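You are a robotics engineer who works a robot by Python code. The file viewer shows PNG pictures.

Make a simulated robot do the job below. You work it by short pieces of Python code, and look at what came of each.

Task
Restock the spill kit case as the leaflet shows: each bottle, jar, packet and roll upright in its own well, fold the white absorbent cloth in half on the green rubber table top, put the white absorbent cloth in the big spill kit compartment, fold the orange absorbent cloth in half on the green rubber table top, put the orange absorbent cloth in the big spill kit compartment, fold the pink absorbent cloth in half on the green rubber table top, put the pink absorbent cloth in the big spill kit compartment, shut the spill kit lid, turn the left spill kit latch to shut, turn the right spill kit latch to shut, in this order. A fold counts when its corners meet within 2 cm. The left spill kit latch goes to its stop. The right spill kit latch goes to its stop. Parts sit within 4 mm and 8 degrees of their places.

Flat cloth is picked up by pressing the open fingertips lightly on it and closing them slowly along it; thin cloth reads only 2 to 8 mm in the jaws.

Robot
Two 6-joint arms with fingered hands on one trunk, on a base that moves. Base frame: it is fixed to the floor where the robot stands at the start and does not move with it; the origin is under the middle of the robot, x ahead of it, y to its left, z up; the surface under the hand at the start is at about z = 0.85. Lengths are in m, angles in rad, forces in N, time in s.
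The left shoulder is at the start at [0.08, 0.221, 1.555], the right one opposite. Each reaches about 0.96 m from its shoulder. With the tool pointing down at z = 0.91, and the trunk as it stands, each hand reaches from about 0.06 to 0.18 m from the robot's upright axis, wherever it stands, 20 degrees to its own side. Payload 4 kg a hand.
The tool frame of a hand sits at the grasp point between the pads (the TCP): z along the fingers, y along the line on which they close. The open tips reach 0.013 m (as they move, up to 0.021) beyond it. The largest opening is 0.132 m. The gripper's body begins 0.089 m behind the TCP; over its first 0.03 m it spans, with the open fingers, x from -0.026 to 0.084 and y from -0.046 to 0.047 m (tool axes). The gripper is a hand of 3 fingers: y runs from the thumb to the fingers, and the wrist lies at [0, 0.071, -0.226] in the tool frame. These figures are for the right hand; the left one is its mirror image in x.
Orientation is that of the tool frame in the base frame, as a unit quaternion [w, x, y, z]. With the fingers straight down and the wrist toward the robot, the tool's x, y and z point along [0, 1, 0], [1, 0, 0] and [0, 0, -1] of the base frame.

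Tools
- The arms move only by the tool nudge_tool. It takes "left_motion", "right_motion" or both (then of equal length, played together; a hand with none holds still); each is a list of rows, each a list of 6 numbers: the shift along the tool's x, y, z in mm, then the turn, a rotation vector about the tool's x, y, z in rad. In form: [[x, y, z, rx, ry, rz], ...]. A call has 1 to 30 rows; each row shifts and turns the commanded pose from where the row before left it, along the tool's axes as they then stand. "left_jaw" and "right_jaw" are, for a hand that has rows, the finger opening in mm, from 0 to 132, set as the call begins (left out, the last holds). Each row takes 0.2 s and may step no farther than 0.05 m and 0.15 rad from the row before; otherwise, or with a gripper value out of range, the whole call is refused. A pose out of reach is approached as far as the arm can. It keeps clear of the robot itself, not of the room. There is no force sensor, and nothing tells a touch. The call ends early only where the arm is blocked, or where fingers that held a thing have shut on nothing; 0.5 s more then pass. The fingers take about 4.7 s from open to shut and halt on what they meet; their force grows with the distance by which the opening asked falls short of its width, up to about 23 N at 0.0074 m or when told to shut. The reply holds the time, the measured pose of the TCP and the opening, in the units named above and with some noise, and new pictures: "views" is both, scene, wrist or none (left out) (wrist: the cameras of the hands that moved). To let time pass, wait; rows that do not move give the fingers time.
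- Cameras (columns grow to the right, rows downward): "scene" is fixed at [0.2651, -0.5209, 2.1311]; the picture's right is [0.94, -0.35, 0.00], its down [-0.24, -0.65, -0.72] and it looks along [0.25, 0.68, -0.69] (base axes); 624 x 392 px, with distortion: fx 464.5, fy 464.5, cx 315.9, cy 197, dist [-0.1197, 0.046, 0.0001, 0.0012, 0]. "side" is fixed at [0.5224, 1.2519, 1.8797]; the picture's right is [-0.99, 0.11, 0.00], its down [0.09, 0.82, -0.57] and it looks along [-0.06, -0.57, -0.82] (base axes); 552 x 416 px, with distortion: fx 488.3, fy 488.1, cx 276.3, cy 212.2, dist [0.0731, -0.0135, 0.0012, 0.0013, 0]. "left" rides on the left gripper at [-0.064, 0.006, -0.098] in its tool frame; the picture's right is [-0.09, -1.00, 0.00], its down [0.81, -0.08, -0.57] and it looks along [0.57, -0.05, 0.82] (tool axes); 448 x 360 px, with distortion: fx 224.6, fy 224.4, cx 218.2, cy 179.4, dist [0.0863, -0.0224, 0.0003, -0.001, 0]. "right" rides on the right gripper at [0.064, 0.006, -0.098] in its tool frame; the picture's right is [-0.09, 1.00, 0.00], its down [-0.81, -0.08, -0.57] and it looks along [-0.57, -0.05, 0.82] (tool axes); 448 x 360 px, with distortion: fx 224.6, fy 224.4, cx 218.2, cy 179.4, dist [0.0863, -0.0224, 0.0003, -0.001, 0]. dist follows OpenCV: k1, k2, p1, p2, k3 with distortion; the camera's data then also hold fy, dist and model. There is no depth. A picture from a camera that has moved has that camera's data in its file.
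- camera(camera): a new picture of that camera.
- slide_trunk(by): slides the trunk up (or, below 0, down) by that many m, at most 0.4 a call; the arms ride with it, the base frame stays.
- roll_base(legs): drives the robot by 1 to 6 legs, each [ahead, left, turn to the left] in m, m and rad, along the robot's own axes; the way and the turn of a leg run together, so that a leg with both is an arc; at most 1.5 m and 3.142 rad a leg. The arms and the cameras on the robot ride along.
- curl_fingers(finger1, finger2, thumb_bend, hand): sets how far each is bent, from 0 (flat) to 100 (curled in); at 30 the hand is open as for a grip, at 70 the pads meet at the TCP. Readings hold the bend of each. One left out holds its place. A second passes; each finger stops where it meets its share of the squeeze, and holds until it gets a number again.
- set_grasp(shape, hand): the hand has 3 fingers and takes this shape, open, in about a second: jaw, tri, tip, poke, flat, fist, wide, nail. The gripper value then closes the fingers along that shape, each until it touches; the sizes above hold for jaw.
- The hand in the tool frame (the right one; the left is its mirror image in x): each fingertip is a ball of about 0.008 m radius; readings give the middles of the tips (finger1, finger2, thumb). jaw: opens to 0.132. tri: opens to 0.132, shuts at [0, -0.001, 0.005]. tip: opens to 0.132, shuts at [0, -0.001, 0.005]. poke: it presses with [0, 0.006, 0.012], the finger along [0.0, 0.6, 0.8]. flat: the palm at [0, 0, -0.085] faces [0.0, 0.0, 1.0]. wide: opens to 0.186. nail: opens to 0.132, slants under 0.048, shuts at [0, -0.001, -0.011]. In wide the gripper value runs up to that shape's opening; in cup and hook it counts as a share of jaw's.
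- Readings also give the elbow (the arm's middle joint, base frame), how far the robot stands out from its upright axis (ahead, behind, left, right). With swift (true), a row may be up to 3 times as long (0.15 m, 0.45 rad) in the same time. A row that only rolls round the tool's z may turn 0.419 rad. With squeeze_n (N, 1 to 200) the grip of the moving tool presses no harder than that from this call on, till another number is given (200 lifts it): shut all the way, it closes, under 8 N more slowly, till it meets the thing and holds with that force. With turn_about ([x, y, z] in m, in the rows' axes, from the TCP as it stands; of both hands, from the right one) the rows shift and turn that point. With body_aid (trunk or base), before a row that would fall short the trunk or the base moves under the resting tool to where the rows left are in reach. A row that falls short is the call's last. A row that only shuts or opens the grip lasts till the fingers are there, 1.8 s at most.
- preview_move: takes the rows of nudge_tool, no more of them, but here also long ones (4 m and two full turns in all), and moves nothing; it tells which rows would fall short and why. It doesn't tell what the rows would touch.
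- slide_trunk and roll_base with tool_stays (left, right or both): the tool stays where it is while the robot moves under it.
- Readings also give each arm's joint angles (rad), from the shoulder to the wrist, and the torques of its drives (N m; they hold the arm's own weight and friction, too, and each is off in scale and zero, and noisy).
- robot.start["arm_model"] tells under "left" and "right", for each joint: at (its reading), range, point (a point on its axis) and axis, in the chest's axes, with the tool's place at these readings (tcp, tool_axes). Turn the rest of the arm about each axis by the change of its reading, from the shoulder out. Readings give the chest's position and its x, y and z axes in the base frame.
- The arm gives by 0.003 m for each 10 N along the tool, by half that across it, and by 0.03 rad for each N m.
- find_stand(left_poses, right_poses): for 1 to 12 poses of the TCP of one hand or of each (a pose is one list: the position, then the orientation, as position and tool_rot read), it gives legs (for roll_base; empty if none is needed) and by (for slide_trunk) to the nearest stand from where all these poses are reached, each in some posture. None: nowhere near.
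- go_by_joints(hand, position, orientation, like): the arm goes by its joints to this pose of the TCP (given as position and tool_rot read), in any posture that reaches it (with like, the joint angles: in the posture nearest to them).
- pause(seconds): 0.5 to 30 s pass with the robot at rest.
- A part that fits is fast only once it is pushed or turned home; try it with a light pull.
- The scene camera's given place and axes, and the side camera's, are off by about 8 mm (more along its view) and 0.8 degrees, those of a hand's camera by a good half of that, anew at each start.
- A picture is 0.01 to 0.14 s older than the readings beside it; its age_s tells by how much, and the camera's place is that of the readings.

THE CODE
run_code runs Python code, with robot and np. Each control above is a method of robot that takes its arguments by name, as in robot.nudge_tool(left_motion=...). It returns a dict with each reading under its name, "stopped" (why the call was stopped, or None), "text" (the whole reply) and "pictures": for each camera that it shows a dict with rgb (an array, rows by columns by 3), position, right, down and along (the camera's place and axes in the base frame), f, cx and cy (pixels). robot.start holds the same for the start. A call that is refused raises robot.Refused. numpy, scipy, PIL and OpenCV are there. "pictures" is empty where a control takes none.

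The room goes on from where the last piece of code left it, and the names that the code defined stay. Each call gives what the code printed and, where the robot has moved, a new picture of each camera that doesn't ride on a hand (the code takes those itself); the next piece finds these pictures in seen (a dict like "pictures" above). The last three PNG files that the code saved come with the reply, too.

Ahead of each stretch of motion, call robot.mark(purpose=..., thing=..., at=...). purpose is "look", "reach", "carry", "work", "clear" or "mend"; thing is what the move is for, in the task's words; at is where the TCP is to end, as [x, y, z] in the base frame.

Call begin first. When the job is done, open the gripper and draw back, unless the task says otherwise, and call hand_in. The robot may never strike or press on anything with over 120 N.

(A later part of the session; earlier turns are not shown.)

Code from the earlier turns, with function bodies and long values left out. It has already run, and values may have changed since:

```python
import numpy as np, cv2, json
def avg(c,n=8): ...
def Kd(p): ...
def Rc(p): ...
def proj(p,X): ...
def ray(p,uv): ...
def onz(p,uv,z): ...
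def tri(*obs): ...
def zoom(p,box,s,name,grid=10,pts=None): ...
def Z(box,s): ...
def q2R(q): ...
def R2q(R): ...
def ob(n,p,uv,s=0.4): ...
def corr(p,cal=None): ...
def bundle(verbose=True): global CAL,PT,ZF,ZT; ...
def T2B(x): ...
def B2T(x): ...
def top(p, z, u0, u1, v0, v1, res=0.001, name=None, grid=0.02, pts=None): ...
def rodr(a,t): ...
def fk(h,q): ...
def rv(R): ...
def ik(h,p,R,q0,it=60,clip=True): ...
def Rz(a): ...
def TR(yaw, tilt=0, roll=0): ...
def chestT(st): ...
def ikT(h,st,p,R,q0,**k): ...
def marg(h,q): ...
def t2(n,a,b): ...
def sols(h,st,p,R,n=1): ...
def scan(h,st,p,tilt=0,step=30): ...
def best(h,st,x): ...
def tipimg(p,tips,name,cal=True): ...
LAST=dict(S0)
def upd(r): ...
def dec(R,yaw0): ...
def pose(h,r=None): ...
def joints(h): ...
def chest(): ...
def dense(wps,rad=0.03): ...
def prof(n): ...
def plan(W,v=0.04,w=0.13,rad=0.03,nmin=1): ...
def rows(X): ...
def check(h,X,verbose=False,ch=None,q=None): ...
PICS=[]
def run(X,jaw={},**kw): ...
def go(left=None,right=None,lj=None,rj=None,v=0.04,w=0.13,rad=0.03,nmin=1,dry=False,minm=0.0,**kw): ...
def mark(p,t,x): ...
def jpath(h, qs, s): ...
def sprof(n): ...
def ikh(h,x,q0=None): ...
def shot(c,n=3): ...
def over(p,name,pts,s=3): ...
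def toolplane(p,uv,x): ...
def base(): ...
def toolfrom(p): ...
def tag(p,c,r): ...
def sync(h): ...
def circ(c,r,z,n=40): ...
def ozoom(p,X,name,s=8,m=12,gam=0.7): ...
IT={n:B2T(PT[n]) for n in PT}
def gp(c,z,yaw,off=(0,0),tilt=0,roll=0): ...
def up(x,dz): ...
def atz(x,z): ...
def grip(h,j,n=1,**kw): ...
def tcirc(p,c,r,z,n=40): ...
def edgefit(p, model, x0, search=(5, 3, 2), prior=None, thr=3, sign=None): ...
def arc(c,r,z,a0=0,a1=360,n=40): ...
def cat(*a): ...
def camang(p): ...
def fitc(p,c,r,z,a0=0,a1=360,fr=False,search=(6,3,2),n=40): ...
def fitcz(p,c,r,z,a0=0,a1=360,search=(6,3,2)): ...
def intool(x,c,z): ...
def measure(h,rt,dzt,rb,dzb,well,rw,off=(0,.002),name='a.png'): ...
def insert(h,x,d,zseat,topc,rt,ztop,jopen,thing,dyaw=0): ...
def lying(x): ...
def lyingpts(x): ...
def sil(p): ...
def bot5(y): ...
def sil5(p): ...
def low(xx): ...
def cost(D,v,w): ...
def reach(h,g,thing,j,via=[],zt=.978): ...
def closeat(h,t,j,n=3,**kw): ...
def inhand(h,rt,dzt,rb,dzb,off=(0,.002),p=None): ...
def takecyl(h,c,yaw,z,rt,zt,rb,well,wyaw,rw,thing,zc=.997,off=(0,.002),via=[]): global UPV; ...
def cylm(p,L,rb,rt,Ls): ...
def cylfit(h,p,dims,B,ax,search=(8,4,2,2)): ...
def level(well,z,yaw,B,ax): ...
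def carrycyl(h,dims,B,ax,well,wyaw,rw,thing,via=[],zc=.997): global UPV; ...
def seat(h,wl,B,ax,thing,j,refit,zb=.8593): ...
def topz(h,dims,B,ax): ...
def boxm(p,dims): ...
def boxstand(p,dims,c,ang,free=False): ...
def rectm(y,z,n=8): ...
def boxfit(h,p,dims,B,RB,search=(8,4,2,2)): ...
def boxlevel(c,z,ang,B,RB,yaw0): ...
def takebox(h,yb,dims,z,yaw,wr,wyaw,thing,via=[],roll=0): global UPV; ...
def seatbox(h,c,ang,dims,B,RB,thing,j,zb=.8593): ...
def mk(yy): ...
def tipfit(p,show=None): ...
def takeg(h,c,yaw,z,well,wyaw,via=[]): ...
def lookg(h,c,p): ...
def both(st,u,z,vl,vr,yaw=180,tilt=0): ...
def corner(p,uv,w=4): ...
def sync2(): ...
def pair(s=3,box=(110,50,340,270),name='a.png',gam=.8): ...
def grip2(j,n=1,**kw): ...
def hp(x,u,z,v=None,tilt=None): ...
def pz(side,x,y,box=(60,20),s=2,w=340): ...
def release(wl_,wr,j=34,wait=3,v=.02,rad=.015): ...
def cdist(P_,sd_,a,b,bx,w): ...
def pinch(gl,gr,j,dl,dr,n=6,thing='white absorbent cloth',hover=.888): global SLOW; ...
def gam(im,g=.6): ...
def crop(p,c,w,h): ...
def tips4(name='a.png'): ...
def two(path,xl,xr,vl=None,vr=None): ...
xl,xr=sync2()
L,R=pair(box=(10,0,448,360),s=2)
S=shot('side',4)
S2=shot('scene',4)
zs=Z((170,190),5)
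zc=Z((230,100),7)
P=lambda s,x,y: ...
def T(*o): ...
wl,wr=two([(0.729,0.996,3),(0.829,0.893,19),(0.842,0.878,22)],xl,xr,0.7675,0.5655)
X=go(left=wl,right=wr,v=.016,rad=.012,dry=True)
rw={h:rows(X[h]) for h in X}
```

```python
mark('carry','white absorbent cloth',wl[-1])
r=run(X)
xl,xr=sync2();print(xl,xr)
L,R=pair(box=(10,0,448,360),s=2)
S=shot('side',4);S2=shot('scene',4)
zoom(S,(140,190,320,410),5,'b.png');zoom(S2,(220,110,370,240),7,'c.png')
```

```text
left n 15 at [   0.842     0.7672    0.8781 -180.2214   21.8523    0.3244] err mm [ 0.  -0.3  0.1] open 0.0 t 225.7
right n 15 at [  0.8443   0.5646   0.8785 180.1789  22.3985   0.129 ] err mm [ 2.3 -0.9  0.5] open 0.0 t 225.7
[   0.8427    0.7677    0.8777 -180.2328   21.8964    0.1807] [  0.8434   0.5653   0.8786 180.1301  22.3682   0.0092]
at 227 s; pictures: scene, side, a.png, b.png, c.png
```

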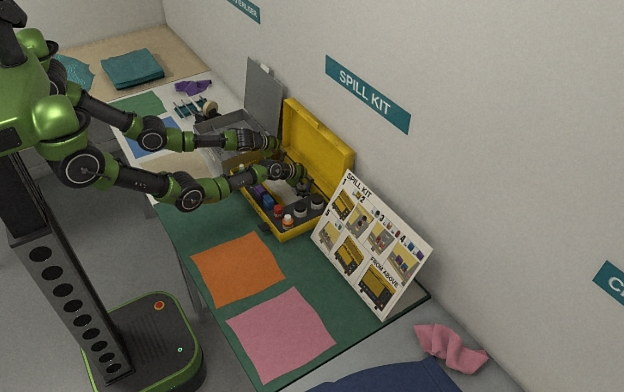

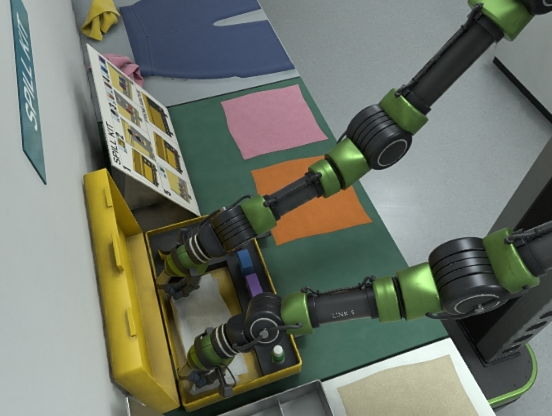

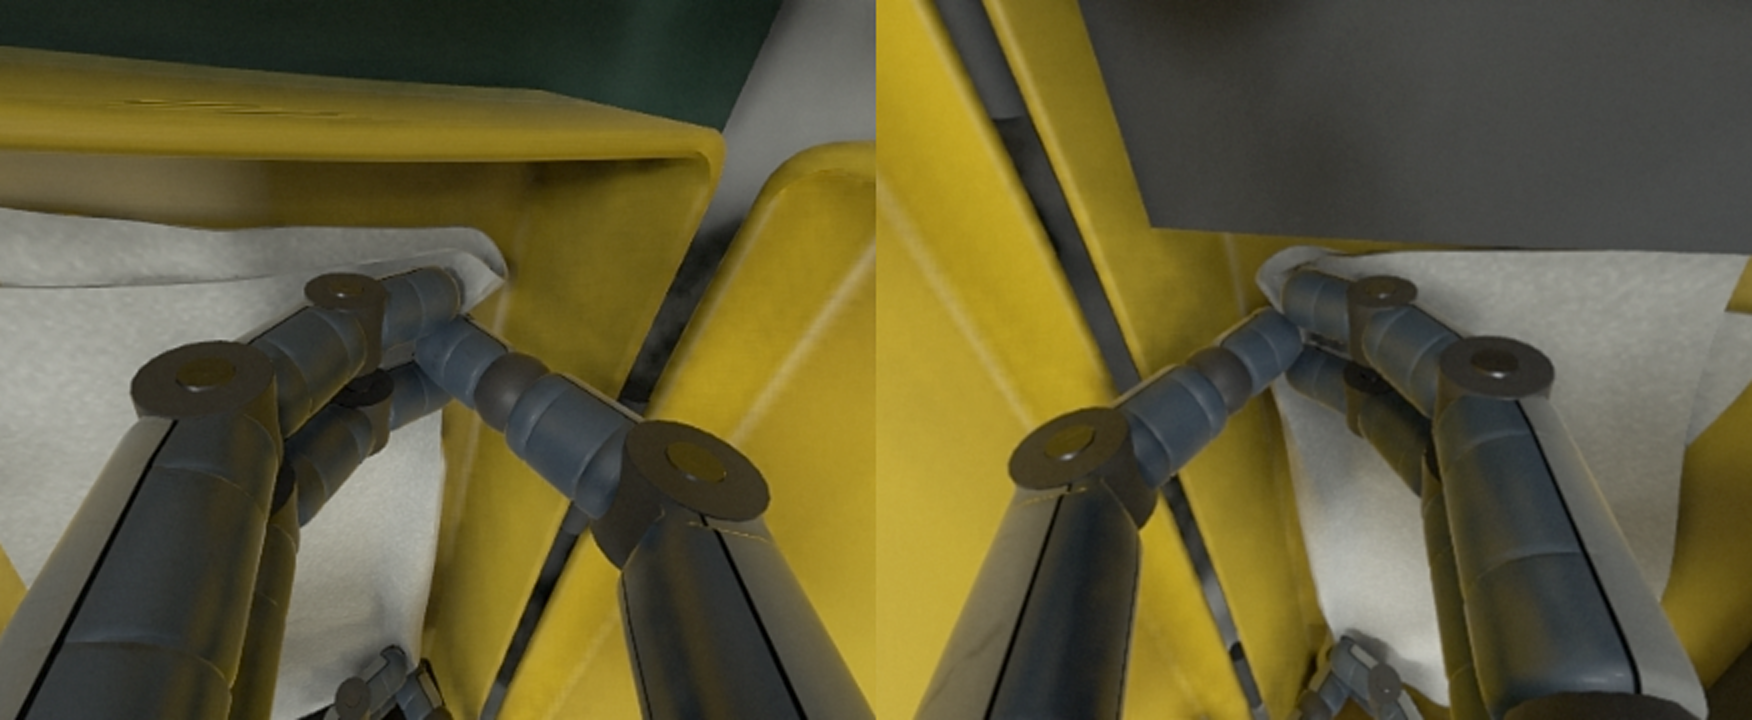

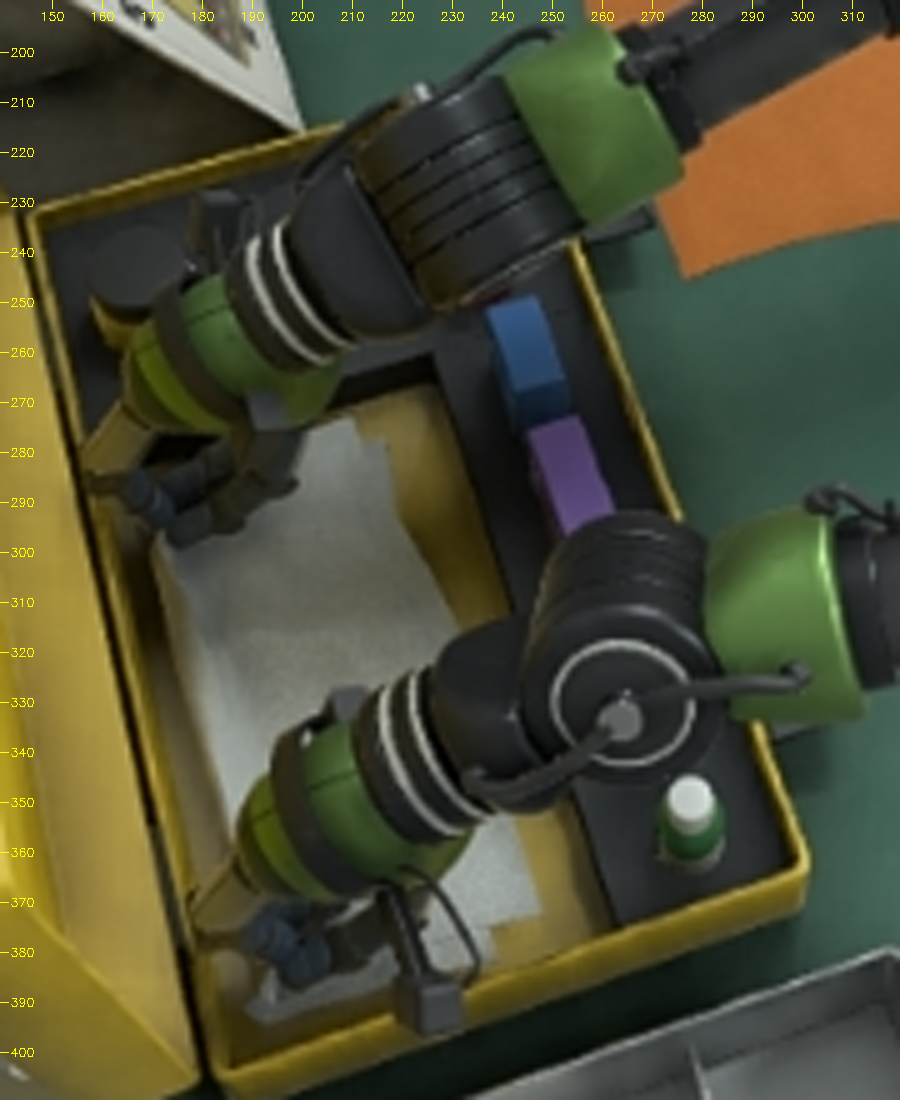

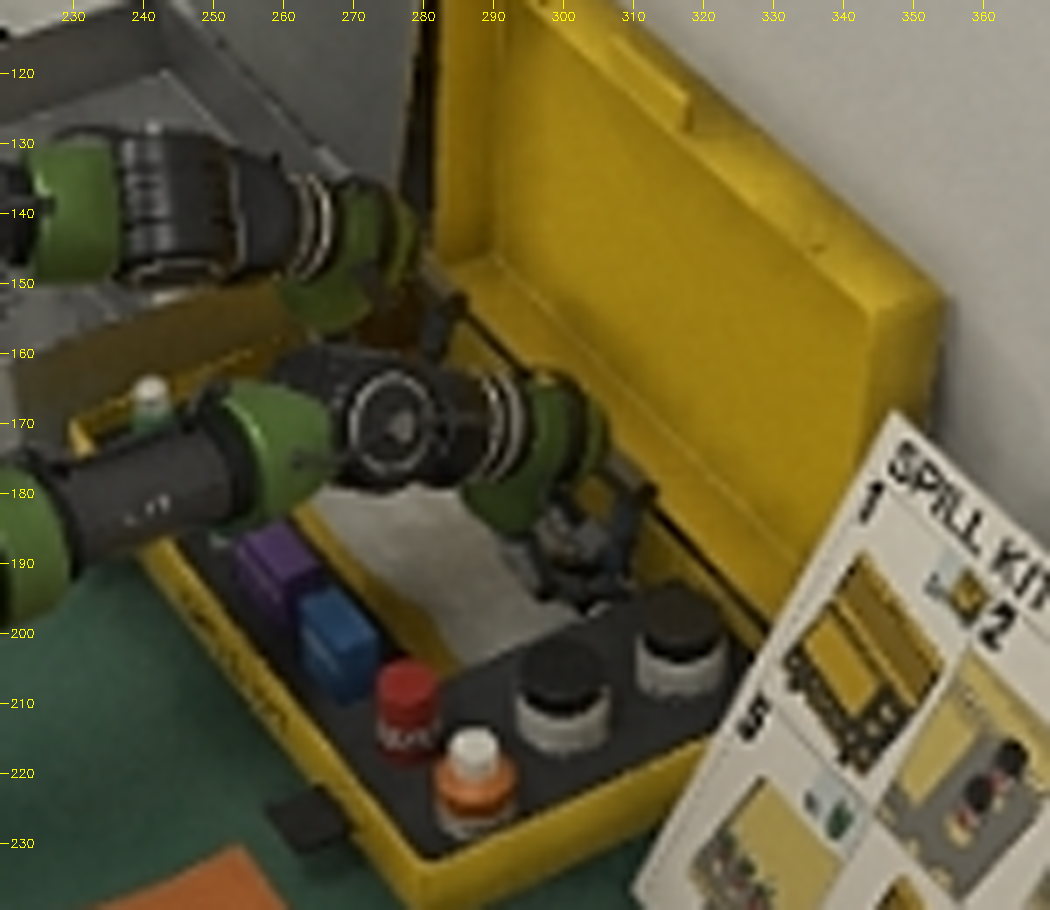

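```python
S=shot('side',8)
zs=Z((140,190),5)
for n,p_ in (('R top',(353,420)),('R bot',(386,442)),('L a',(541,914)),('L b',(494,963)),('L notch',(490,926))):
    print(n,np.round(B2T(onz(corr(S),np.array(zs(*p_)),0.862)),4))
zoom(S,(220,355,260,395),22,'b.png');zoom(S,(195,262,235,302),22,'c.png')
top(S,0.862,0.69,0.89,0.51,0.83,0.0003,'a.png');
```

```text
R top [0.7576 0.5411 0.862 ]
R bot [0.746  0.5573 0.862 ]
L a [0.7407 0.7878 0.862 ]
L b [0.7644 0.8002 0.862 ]
L notch [0.7619 0.7856 0.862 ]
at 227 s; pictures: b.png, c.png, a.png
```

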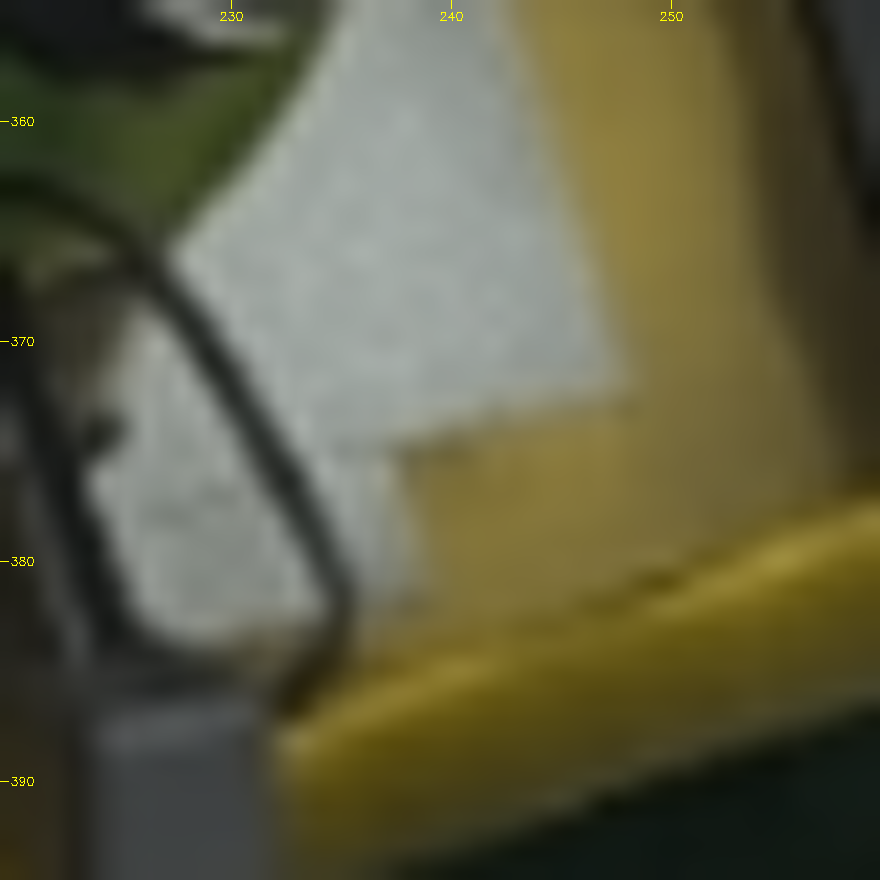

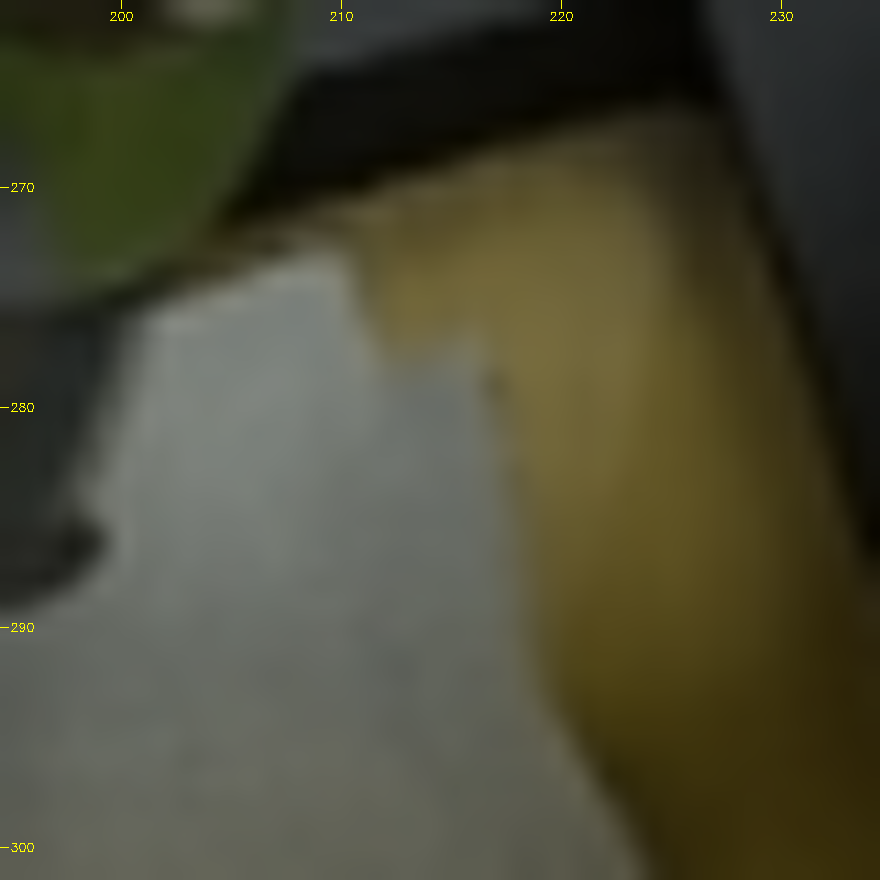

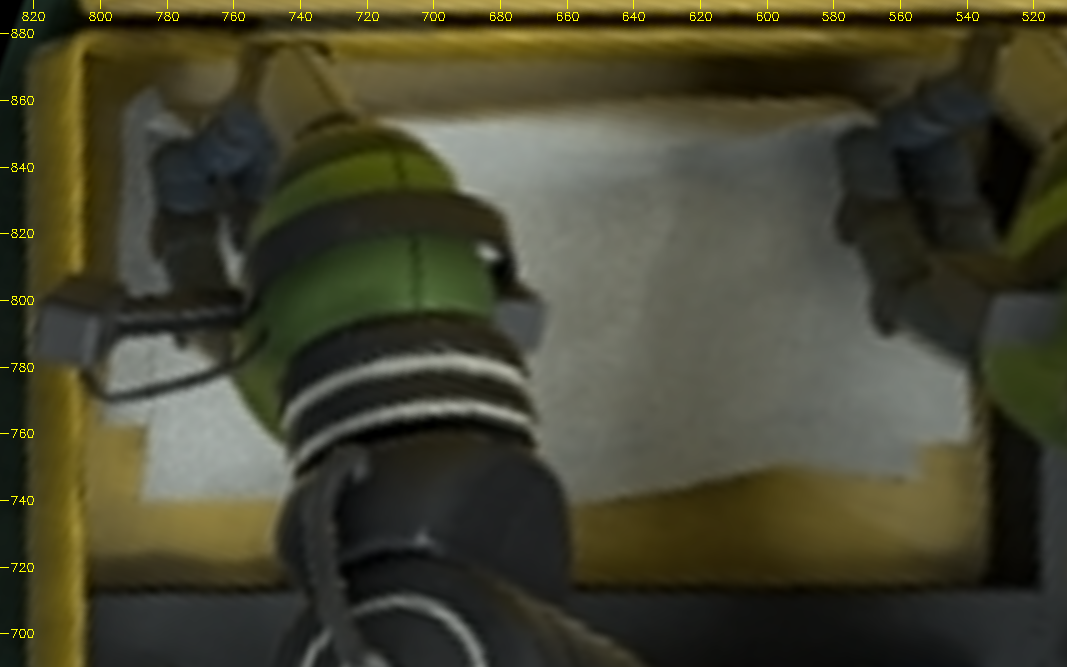

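```python
xl,xr=sync2()
Xl=[xl+[0,0,d,0,0,0] for d in (0,.002,.006,.010,.012)]
Xr=[xr+[0,0,d,0,0,0] for d in (0,.0,.002,.004,.005)]
el=hp(xl,0.822,0.903);er=hp(xr,0.826,0.903)
for s in (.25,.55,.85,1):
    Xl.append(Xl[4]+(el-Xl[4])*np.array([s**1.6,s,s**.7,0,0,0]));Xr.append(Xr[4]+(er-Xr[4])*np.array([s**1.6,s,s**.7,0,0,0]))
X={'left':np.array(Xl),'right':np.array(Xr)}
mark('clear','white absorbent cloth',el)
r=run(X,{'left':20,'right':20})
for h in('left','right'):print(h,r[h+'_opening'],np.round(B2T(np.array(r[h+'_fingertips'])),4),r[h+'_bend'])
xl,xr=sync2();print(xl,xr)
L,R=pair(box=(10,0,448,360),s=2)
S=shot('side',8)
top(S,0.862,0.69,0.89,0.51,0.83,0.0003,'b.png');
```

```text
left n 8 at [   0.8214    0.7683    0.9034 -180.3747   22.1492   -0.0891] err mm [-0.6  0.7  0.4] open 0.0198 t 229.4
right n 8 at [  0.8275   0.5636   0.9027 180.0039  22.2832   0.1672] err mm [ 1.5 -1.8 -0.3] open 0.0198 t 229.4
left 0.0198 [[-0.0073  0.0202  0.0052]
 [ 0.015   0.0146  0.0046]
 [-0.0042 -0.0191  0.0037]] [64.0, 64.0, 64.0]
right 0.0198 [[ 0.0158  0.0146  0.0045]
 [-0.0074  0.0199  0.005 ]
 [-0.0043 -0.0188  0.0035]] [64.0, 64.0, 64.0]
[   0.8218    0.7689    0.9033 -180.358    22.0798   -0.239 ] [  0.8264   0.5641   0.9029 180.0905  22.3008   0.0629]
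at 229 s; pictures: scene, side, a.png, b.png
```

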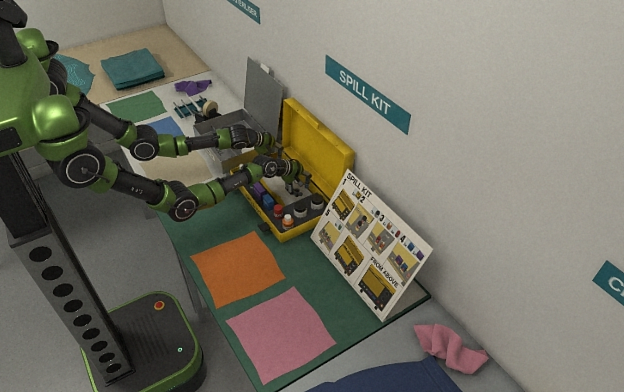

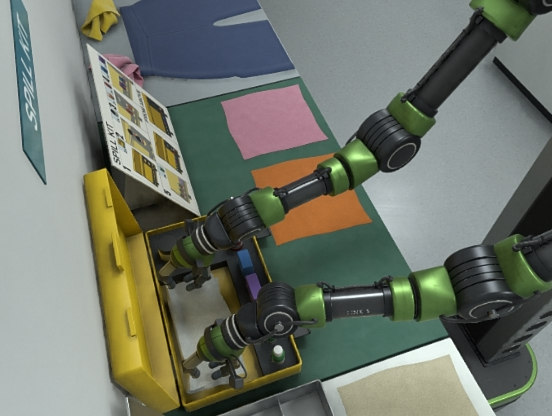

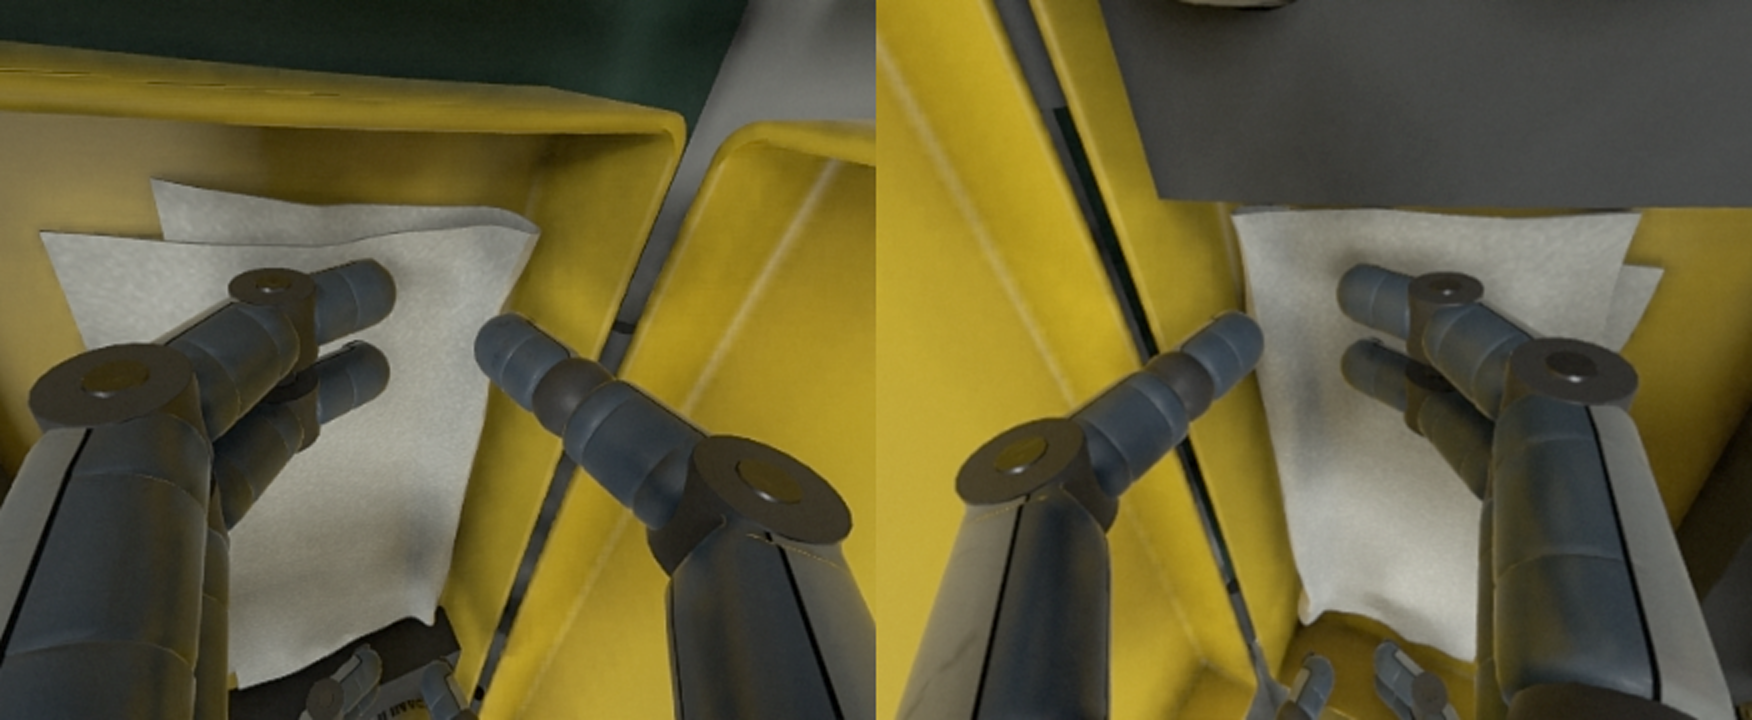

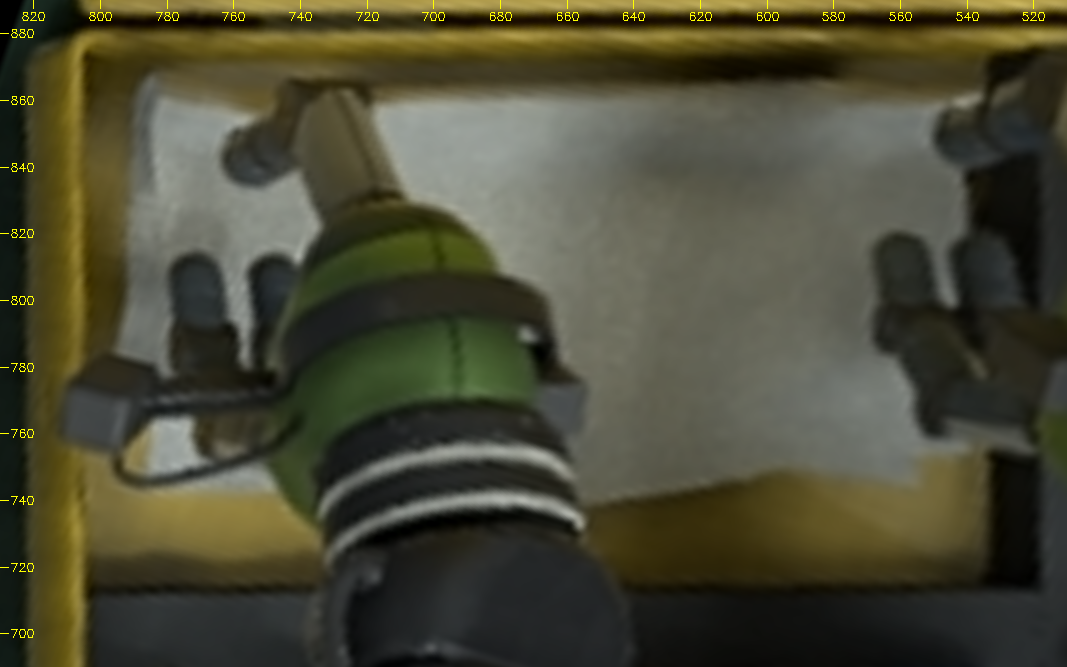

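```python
def oz(p,uv,z): return np.round(B2T(onz(corr(p),np.array(uv,float),z)),4)
for n,p,uv,z in (('L top',L,P('L',40,231),.862),('L bot',L,P('L',150,179),.860),('L nose',L,P('L',538,232),.872),('R top',R,P('R',1642,213),.864),('R bot',R,P('R',1664,269),.860),('R nose',R,P('R',1232,214),.87)):
    print(n,oz(p,uv,z),oz(p,uv,z+.005))
print(T((L,P('L',538,232)),(R,P('R',1310,623))),T((L,P('L',432,623)),(R,P('R',1232,214))))
print(T((L,P('L',40,231)),(S,proj(corr(S),T2B(np.array([.744,.786,.862]))))))
print(T((L,P('L',237,689)),(R,P('R',1642,213))))
print(LAST['left_fingertips'])
```

```text
L top [0.744 0.787 0.862] [0.7454 0.7888 0.867 ]
L bot [0.7667 0.7976 0.86  ] [0.7672 0.7989 0.865 ]
L nose [0.8692 0.7849 0.872 ] [0.8652 0.7869 0.877 ]
R top [0.7523 0.5394 0.864 ] [0.7533 0.5378 0.869 ]
R bot [0.7431 0.5545 0.86  ] [0.7444 0.5524 0.865 ]
R nose [0.8611 0.5407 0.87  ] [0.8577 0.539  0.875 ]
(array([0.8589, 0.7886, 0.8794]), [3.4, 3.4]) (array([0.8615, 0.5408, 0.87  ]), [0.3, 0.3])
(array([0.7439, 0.7864, 0.8617]), [0.5, 0.5])
(array([0.7525, 0.5397, 0.8631]), [0.4, 0.4])
[[-0.0115, 0.0181, 0.0052], [0.0115, 0.0175, 0.0046], [0.0001, -0.0195, 0.0037]]
at 229 s; pictures: none, as the robot has not moved
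```

```python
SLOW=[0.895,0.882,0.005]
zt=0.8797
a_l=hp(xl,0.806,zt,0.764,22);a_r=hp(xr,0.826,zt,0.5655,22)
a_l[3]=-180;a_r[3]=180;a_l[5]=a_r[5]=0
b_l=a_l+[0.017,0.006,0,0,0,0];b_r=a_r+[-0.009,0.006,0,0,0,0]
mark('mend','white absorbent cloth',b_l)
r=go(left=[atz(a_l,0.892),a_l],right=[atz(a_r,0.892),a_r],v=.015,rad=.006)
xl,xr=sync2();print(xl,xr,r['left_fingertips'],r['right_fingertips'],r['left_bend'],r['right_bend'])
L,R=pair(box=(10,0,448,360),s=2)
```

```text
left n 5 at [   0.8054    0.7636    0.8804 -179.7864   22.0828   -0.0652] err mm [-0.6 -0.4  0.7] open 0.0202 t 230.7
right n 5 at [  0.8266   0.5641   0.8801 179.9777  21.8968   0.0348] err mm [ 0.6 -1.4  0.4] open 0.0198 t 230.7
[   0.8059    0.7642    0.8803 -179.8319   22.0478   -0.2222] [  0.8255   0.5647   0.8803 179.9707  21.8298  -0.227 ] [[-0.0115, 0.0181, 0.0052], [0.0115, 0.0175, 0.0046], [0.0001, -0.0195, 0.0037]] [[0.0122, 0.0177, 0.0045], [-0.0116, 0.0178, 0.005], [-0.0001, -0.0193, 0.0035]] [64.0, 64.0, 64.0] [64.0, 64.0, 64.0]
at 231 s; pictures: scene, side, a.png
```

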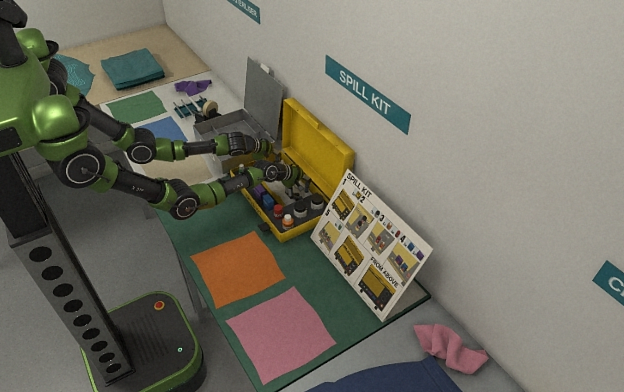

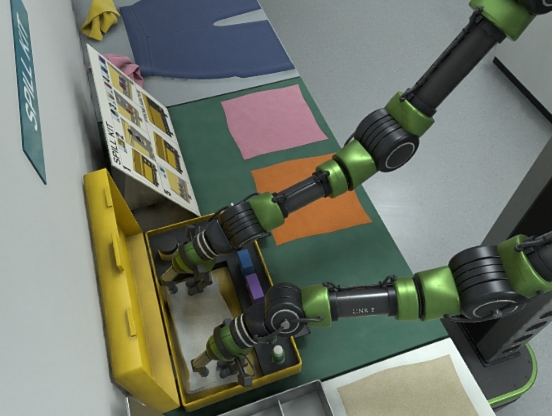

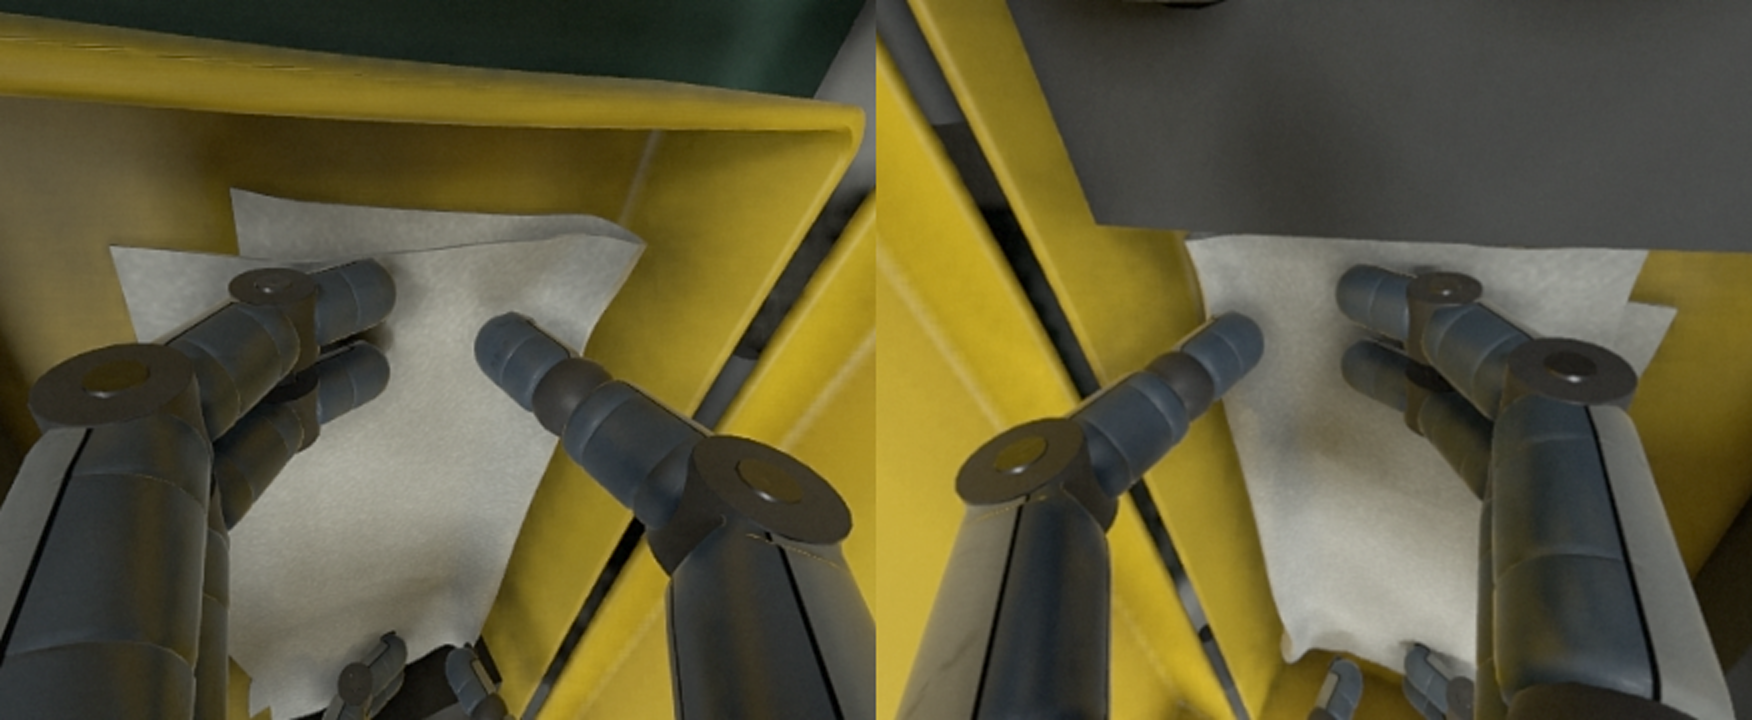

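```python
Lp=[p for p in PICS if p['cam']=='left'][-2];Rp=[p for p in PICS if p['cam']=='right'][-2]
print('L bot',T((L,P('L',231,187)),(Lp,P('L',150,179))),'L top',T((L,P('L',110,246)),(Lp,P('L',40,231))))
print('R bot',T((R,P('R',1677,308)),(Rp,P('R',1664,269)),(L,P('L',268,707))))
print(oz(L,P('L',231,187),.860),oz(L,P('L',110,246),.862),oz(R,P('R',1677,308),.86))
zoom(L,(130,290,280,360),7,'b.png');zoom(R,(200,290,350,360),7,'c.png')
```

```text
L bot (array([0.7664, 0.7967, 0.8572]), [0.2, 0.2]) L top (array([0.7436, 0.7864, 0.8609]), [0.2, 0.2])
R bot (array([0.7472, 0.5531, 0.8624]), [3.2, 3.4, 6.6])
[0.7663 0.7973 0.86  ] [0.7438 0.7867 0.862 ] [0.7431 0.5545 0.86  ]
at 231 s; pictures: b.png, c.png
```

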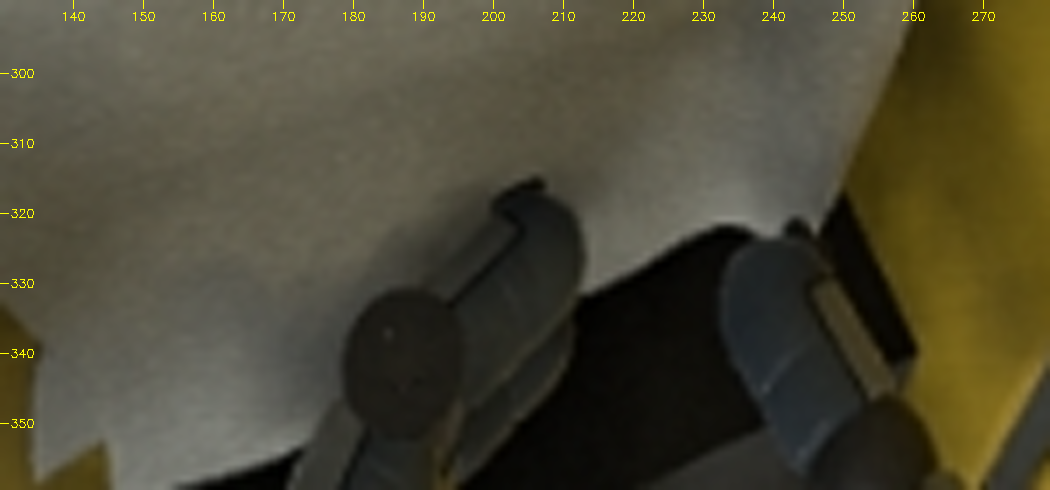

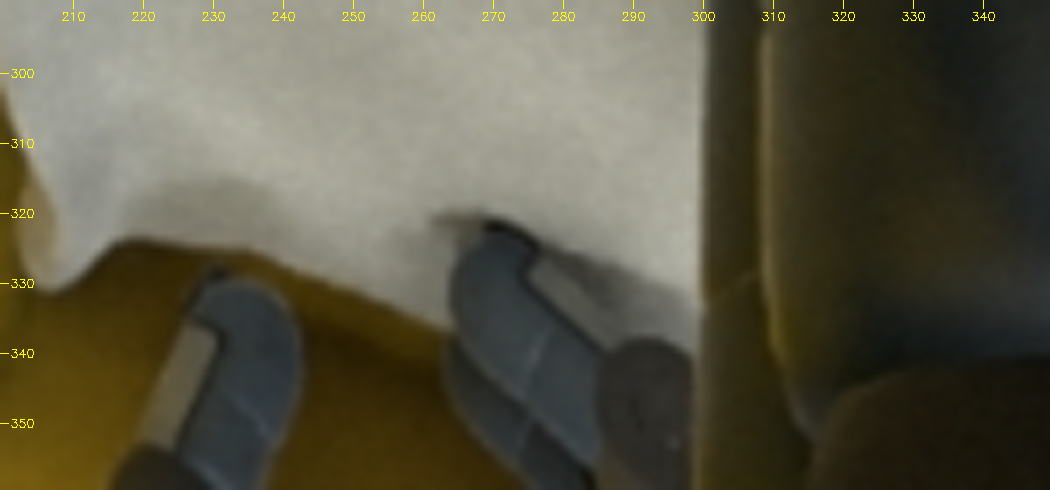

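```python
Xl=[xl+np.array(d+[0,0,0]) for d in ([0,0,0],[0,0,-.002],[.002,.0007,-.0022],[.006,.002,-.0022],[.011,.004,-.0022],[.015,.0053,-.0022],[.017,.006,-.0022])]
Xr=[xr+np.array(d+[0,0,0]) for d in ([0,0,0],[0,0,-.002],[-.001,.0007,-.0022],[-.003,.002,-.0022],[-.006,.004,-.0022],[-.008,.0055,-.0022],[-.009,.0065,-.0022])]
r=run({'left':np.array(Xl),'right':np.array(Xr)})
xl,xr=sync2();print(xl,xr,r['left_fingertips'],r['right_fingertips'])
L,R=pair(box=(10,0,448,360),s=2)
S=shot('side',8)
top(S,0.860,0.69,0.89,0.51,0.83,0.0003,'b.png');
```

```text
left n 6 at [   0.8227    0.769     0.8795 -179.8812   22.0691   -0.0837] err mm [-0.2 -1.2  1.4] open 0.0198 t 232.5
right n 6 at [  0.8174   0.5707   0.8795 179.963   21.9846  -0.041 ] err mm [ 0.9 -0.4  1.4] open 0.0182 t 232.5
[   0.8229    0.7695    0.8795 -179.883    22.0664   -0.2235] [  0.8162   0.5714   0.8798 179.9376  21.945   -0.2817] [[-0.0115, 0.0181, 0.0052], [0.0115, 0.0175, 0.0046], [0.0001, -0.0195, 0.0037]] [[0.0117, 0.0169, 0.0044], [-0.0115, 0.0178, 0.0063], [-0.0001, -0.0193, 0.0035]]
at 233 s; pictures: scene, side, a.png, b.png
```

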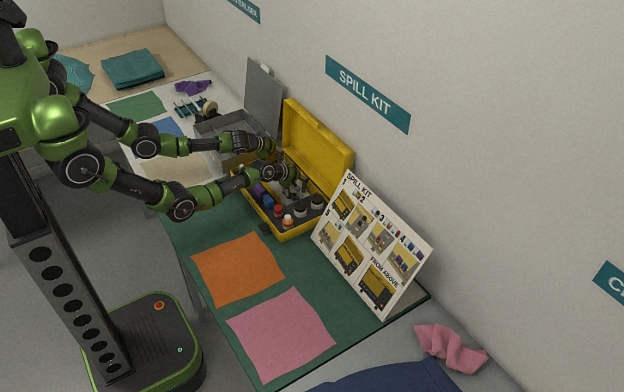

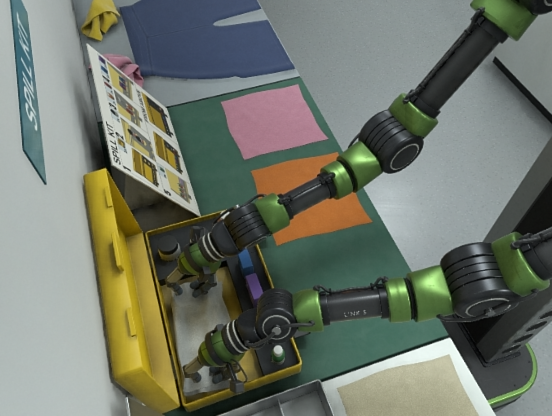

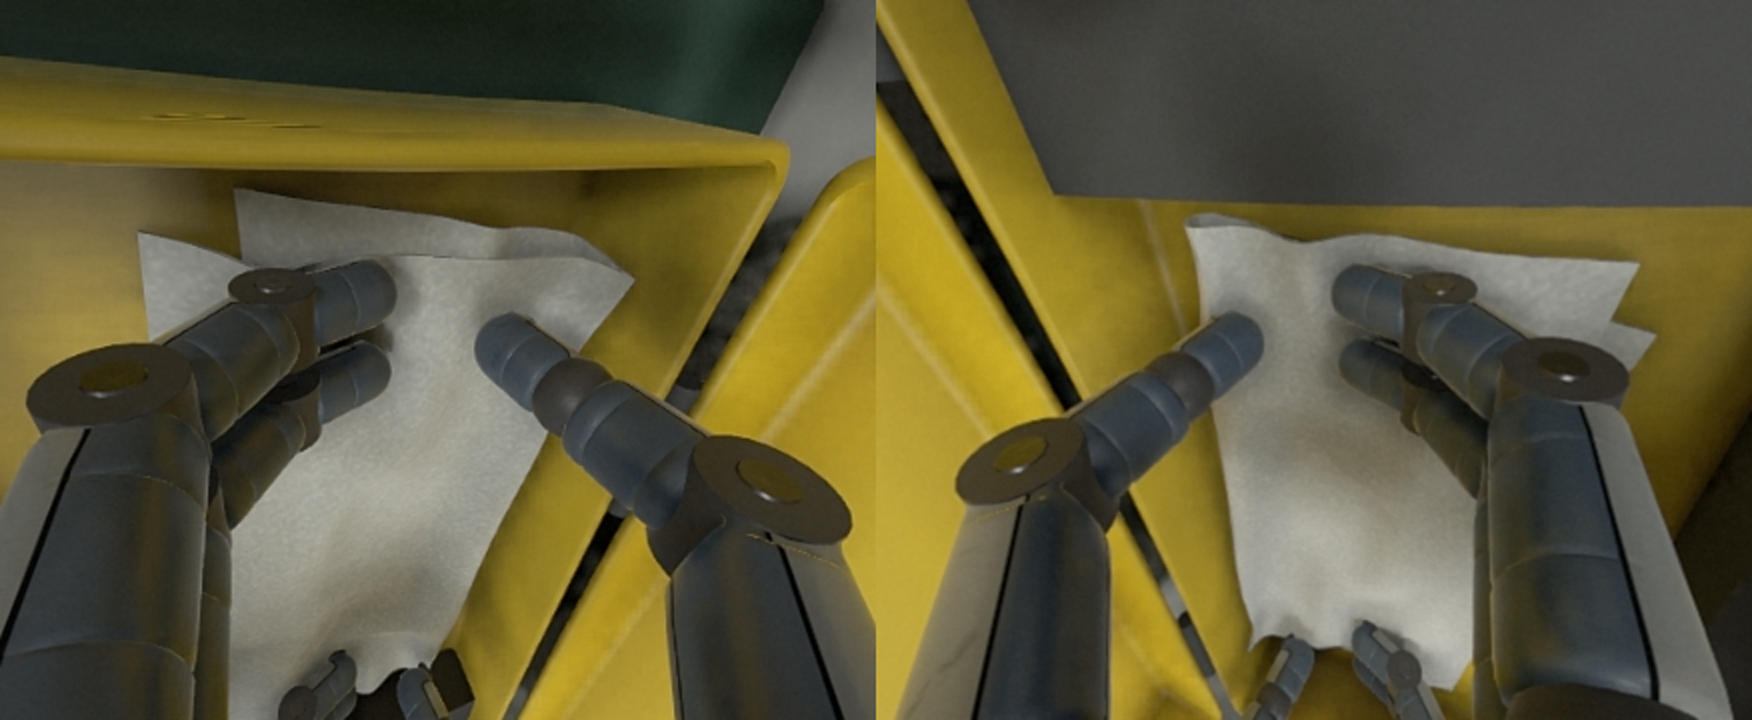

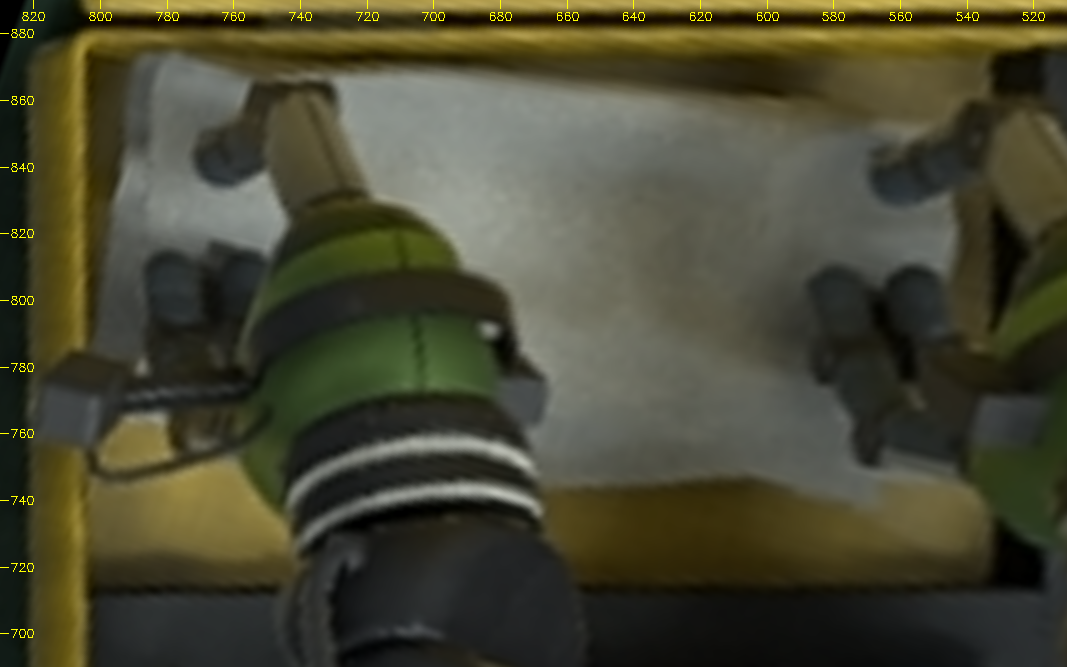

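```python
print('L bot',oz(L,P('L',234,188),.8575),'L top',oz(L,P('L',138,231),.862),'L nose',oz(L,P('L',633,279),.868))
print('R bot',oz(R,P('R',1657,334),.8575),'R top',oz(R,P('R',1639,262),.862),'R nose',oz(R,P('R',1186,222),.868))
print(T((L,P('L',138,231)),(R,P('R',1452,690))),T((L,P('L',633,279)),(R,P('R',1251,650))))
top(L,0.860,0.70,0.89,0.70,0.83,0.0002,'b.png');top(R,0.860,0.70,0.89,0.52,0.65,0.0002,'c.png');
```

```text
L bot [0.7839 0.8019 0.8575] L top [0.766  0.7951 0.862 ] L nose [0.8936 0.777  0.868 ]
R bot [0.7348 0.5692 0.8575] R top [0.7439 0.5501 0.862 ] R nose [0.8518 0.5435 0.868 ]
(array([0.7643, 0.7943, 0.8597]), [1.4, 1.4]) (array([0.8712, 0.787 , 0.884 ]), [1.7, 1.7])
at 233 s; pictures: b.png, c.png
```

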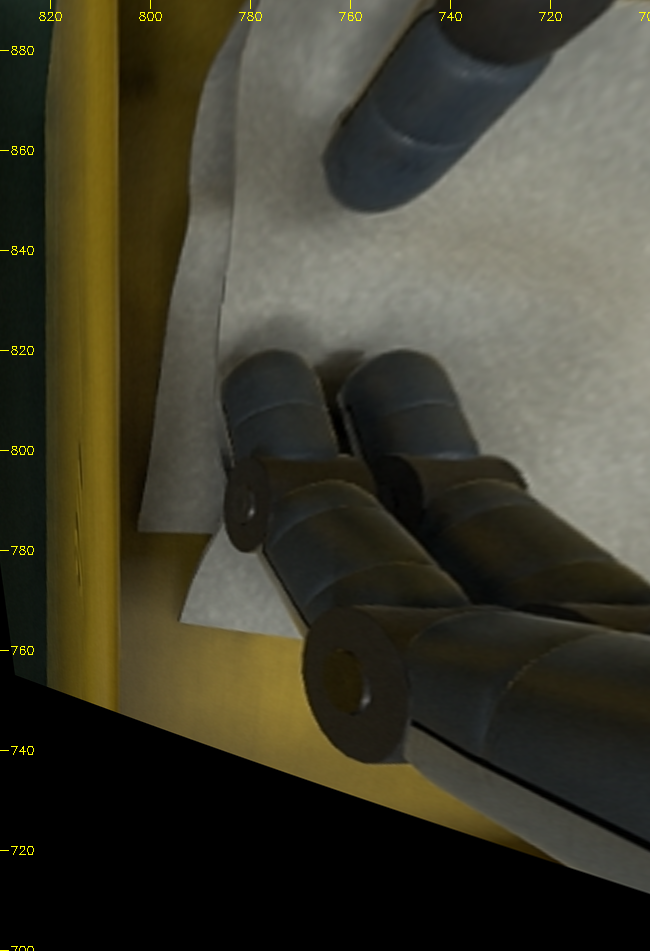

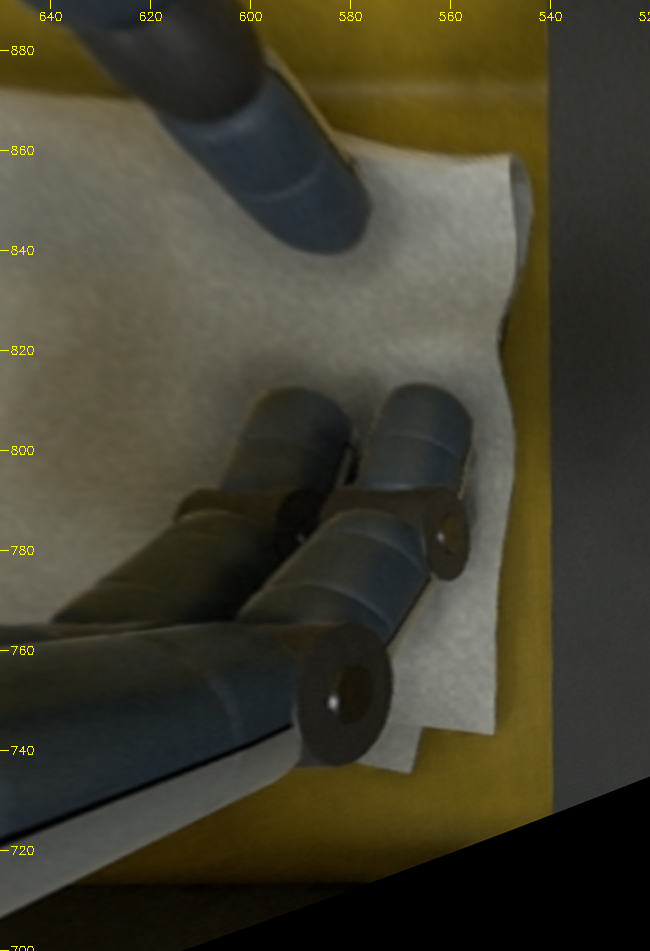

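```python
print({k:np.round(v,3).tolist() for k,v in IT.items() if 'w' in k.lower() or 'W' in k})
print(list(IT.keys()))
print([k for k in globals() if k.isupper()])
```

```text
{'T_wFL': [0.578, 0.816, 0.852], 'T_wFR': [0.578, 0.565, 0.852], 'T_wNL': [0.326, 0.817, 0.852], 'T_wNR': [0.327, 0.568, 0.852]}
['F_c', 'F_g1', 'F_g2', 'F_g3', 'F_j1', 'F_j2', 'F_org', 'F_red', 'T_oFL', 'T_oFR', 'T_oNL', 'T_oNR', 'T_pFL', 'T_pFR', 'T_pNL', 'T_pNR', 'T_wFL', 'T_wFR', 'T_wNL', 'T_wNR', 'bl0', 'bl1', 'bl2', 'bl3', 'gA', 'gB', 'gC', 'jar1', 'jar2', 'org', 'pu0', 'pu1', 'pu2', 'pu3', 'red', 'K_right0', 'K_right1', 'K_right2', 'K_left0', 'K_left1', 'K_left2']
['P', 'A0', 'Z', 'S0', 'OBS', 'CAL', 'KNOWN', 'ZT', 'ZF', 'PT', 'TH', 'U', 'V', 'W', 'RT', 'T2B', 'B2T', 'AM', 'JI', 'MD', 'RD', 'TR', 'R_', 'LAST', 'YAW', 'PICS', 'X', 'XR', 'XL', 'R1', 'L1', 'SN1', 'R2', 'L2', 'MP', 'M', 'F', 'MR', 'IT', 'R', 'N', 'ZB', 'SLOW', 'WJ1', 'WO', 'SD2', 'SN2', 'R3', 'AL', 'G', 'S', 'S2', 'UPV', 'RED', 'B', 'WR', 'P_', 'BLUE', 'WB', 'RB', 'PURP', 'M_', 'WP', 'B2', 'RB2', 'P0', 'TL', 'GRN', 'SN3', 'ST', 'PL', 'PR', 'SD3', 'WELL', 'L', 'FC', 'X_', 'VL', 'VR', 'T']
at 233 s; pictures: none, as the robot has not moved
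```

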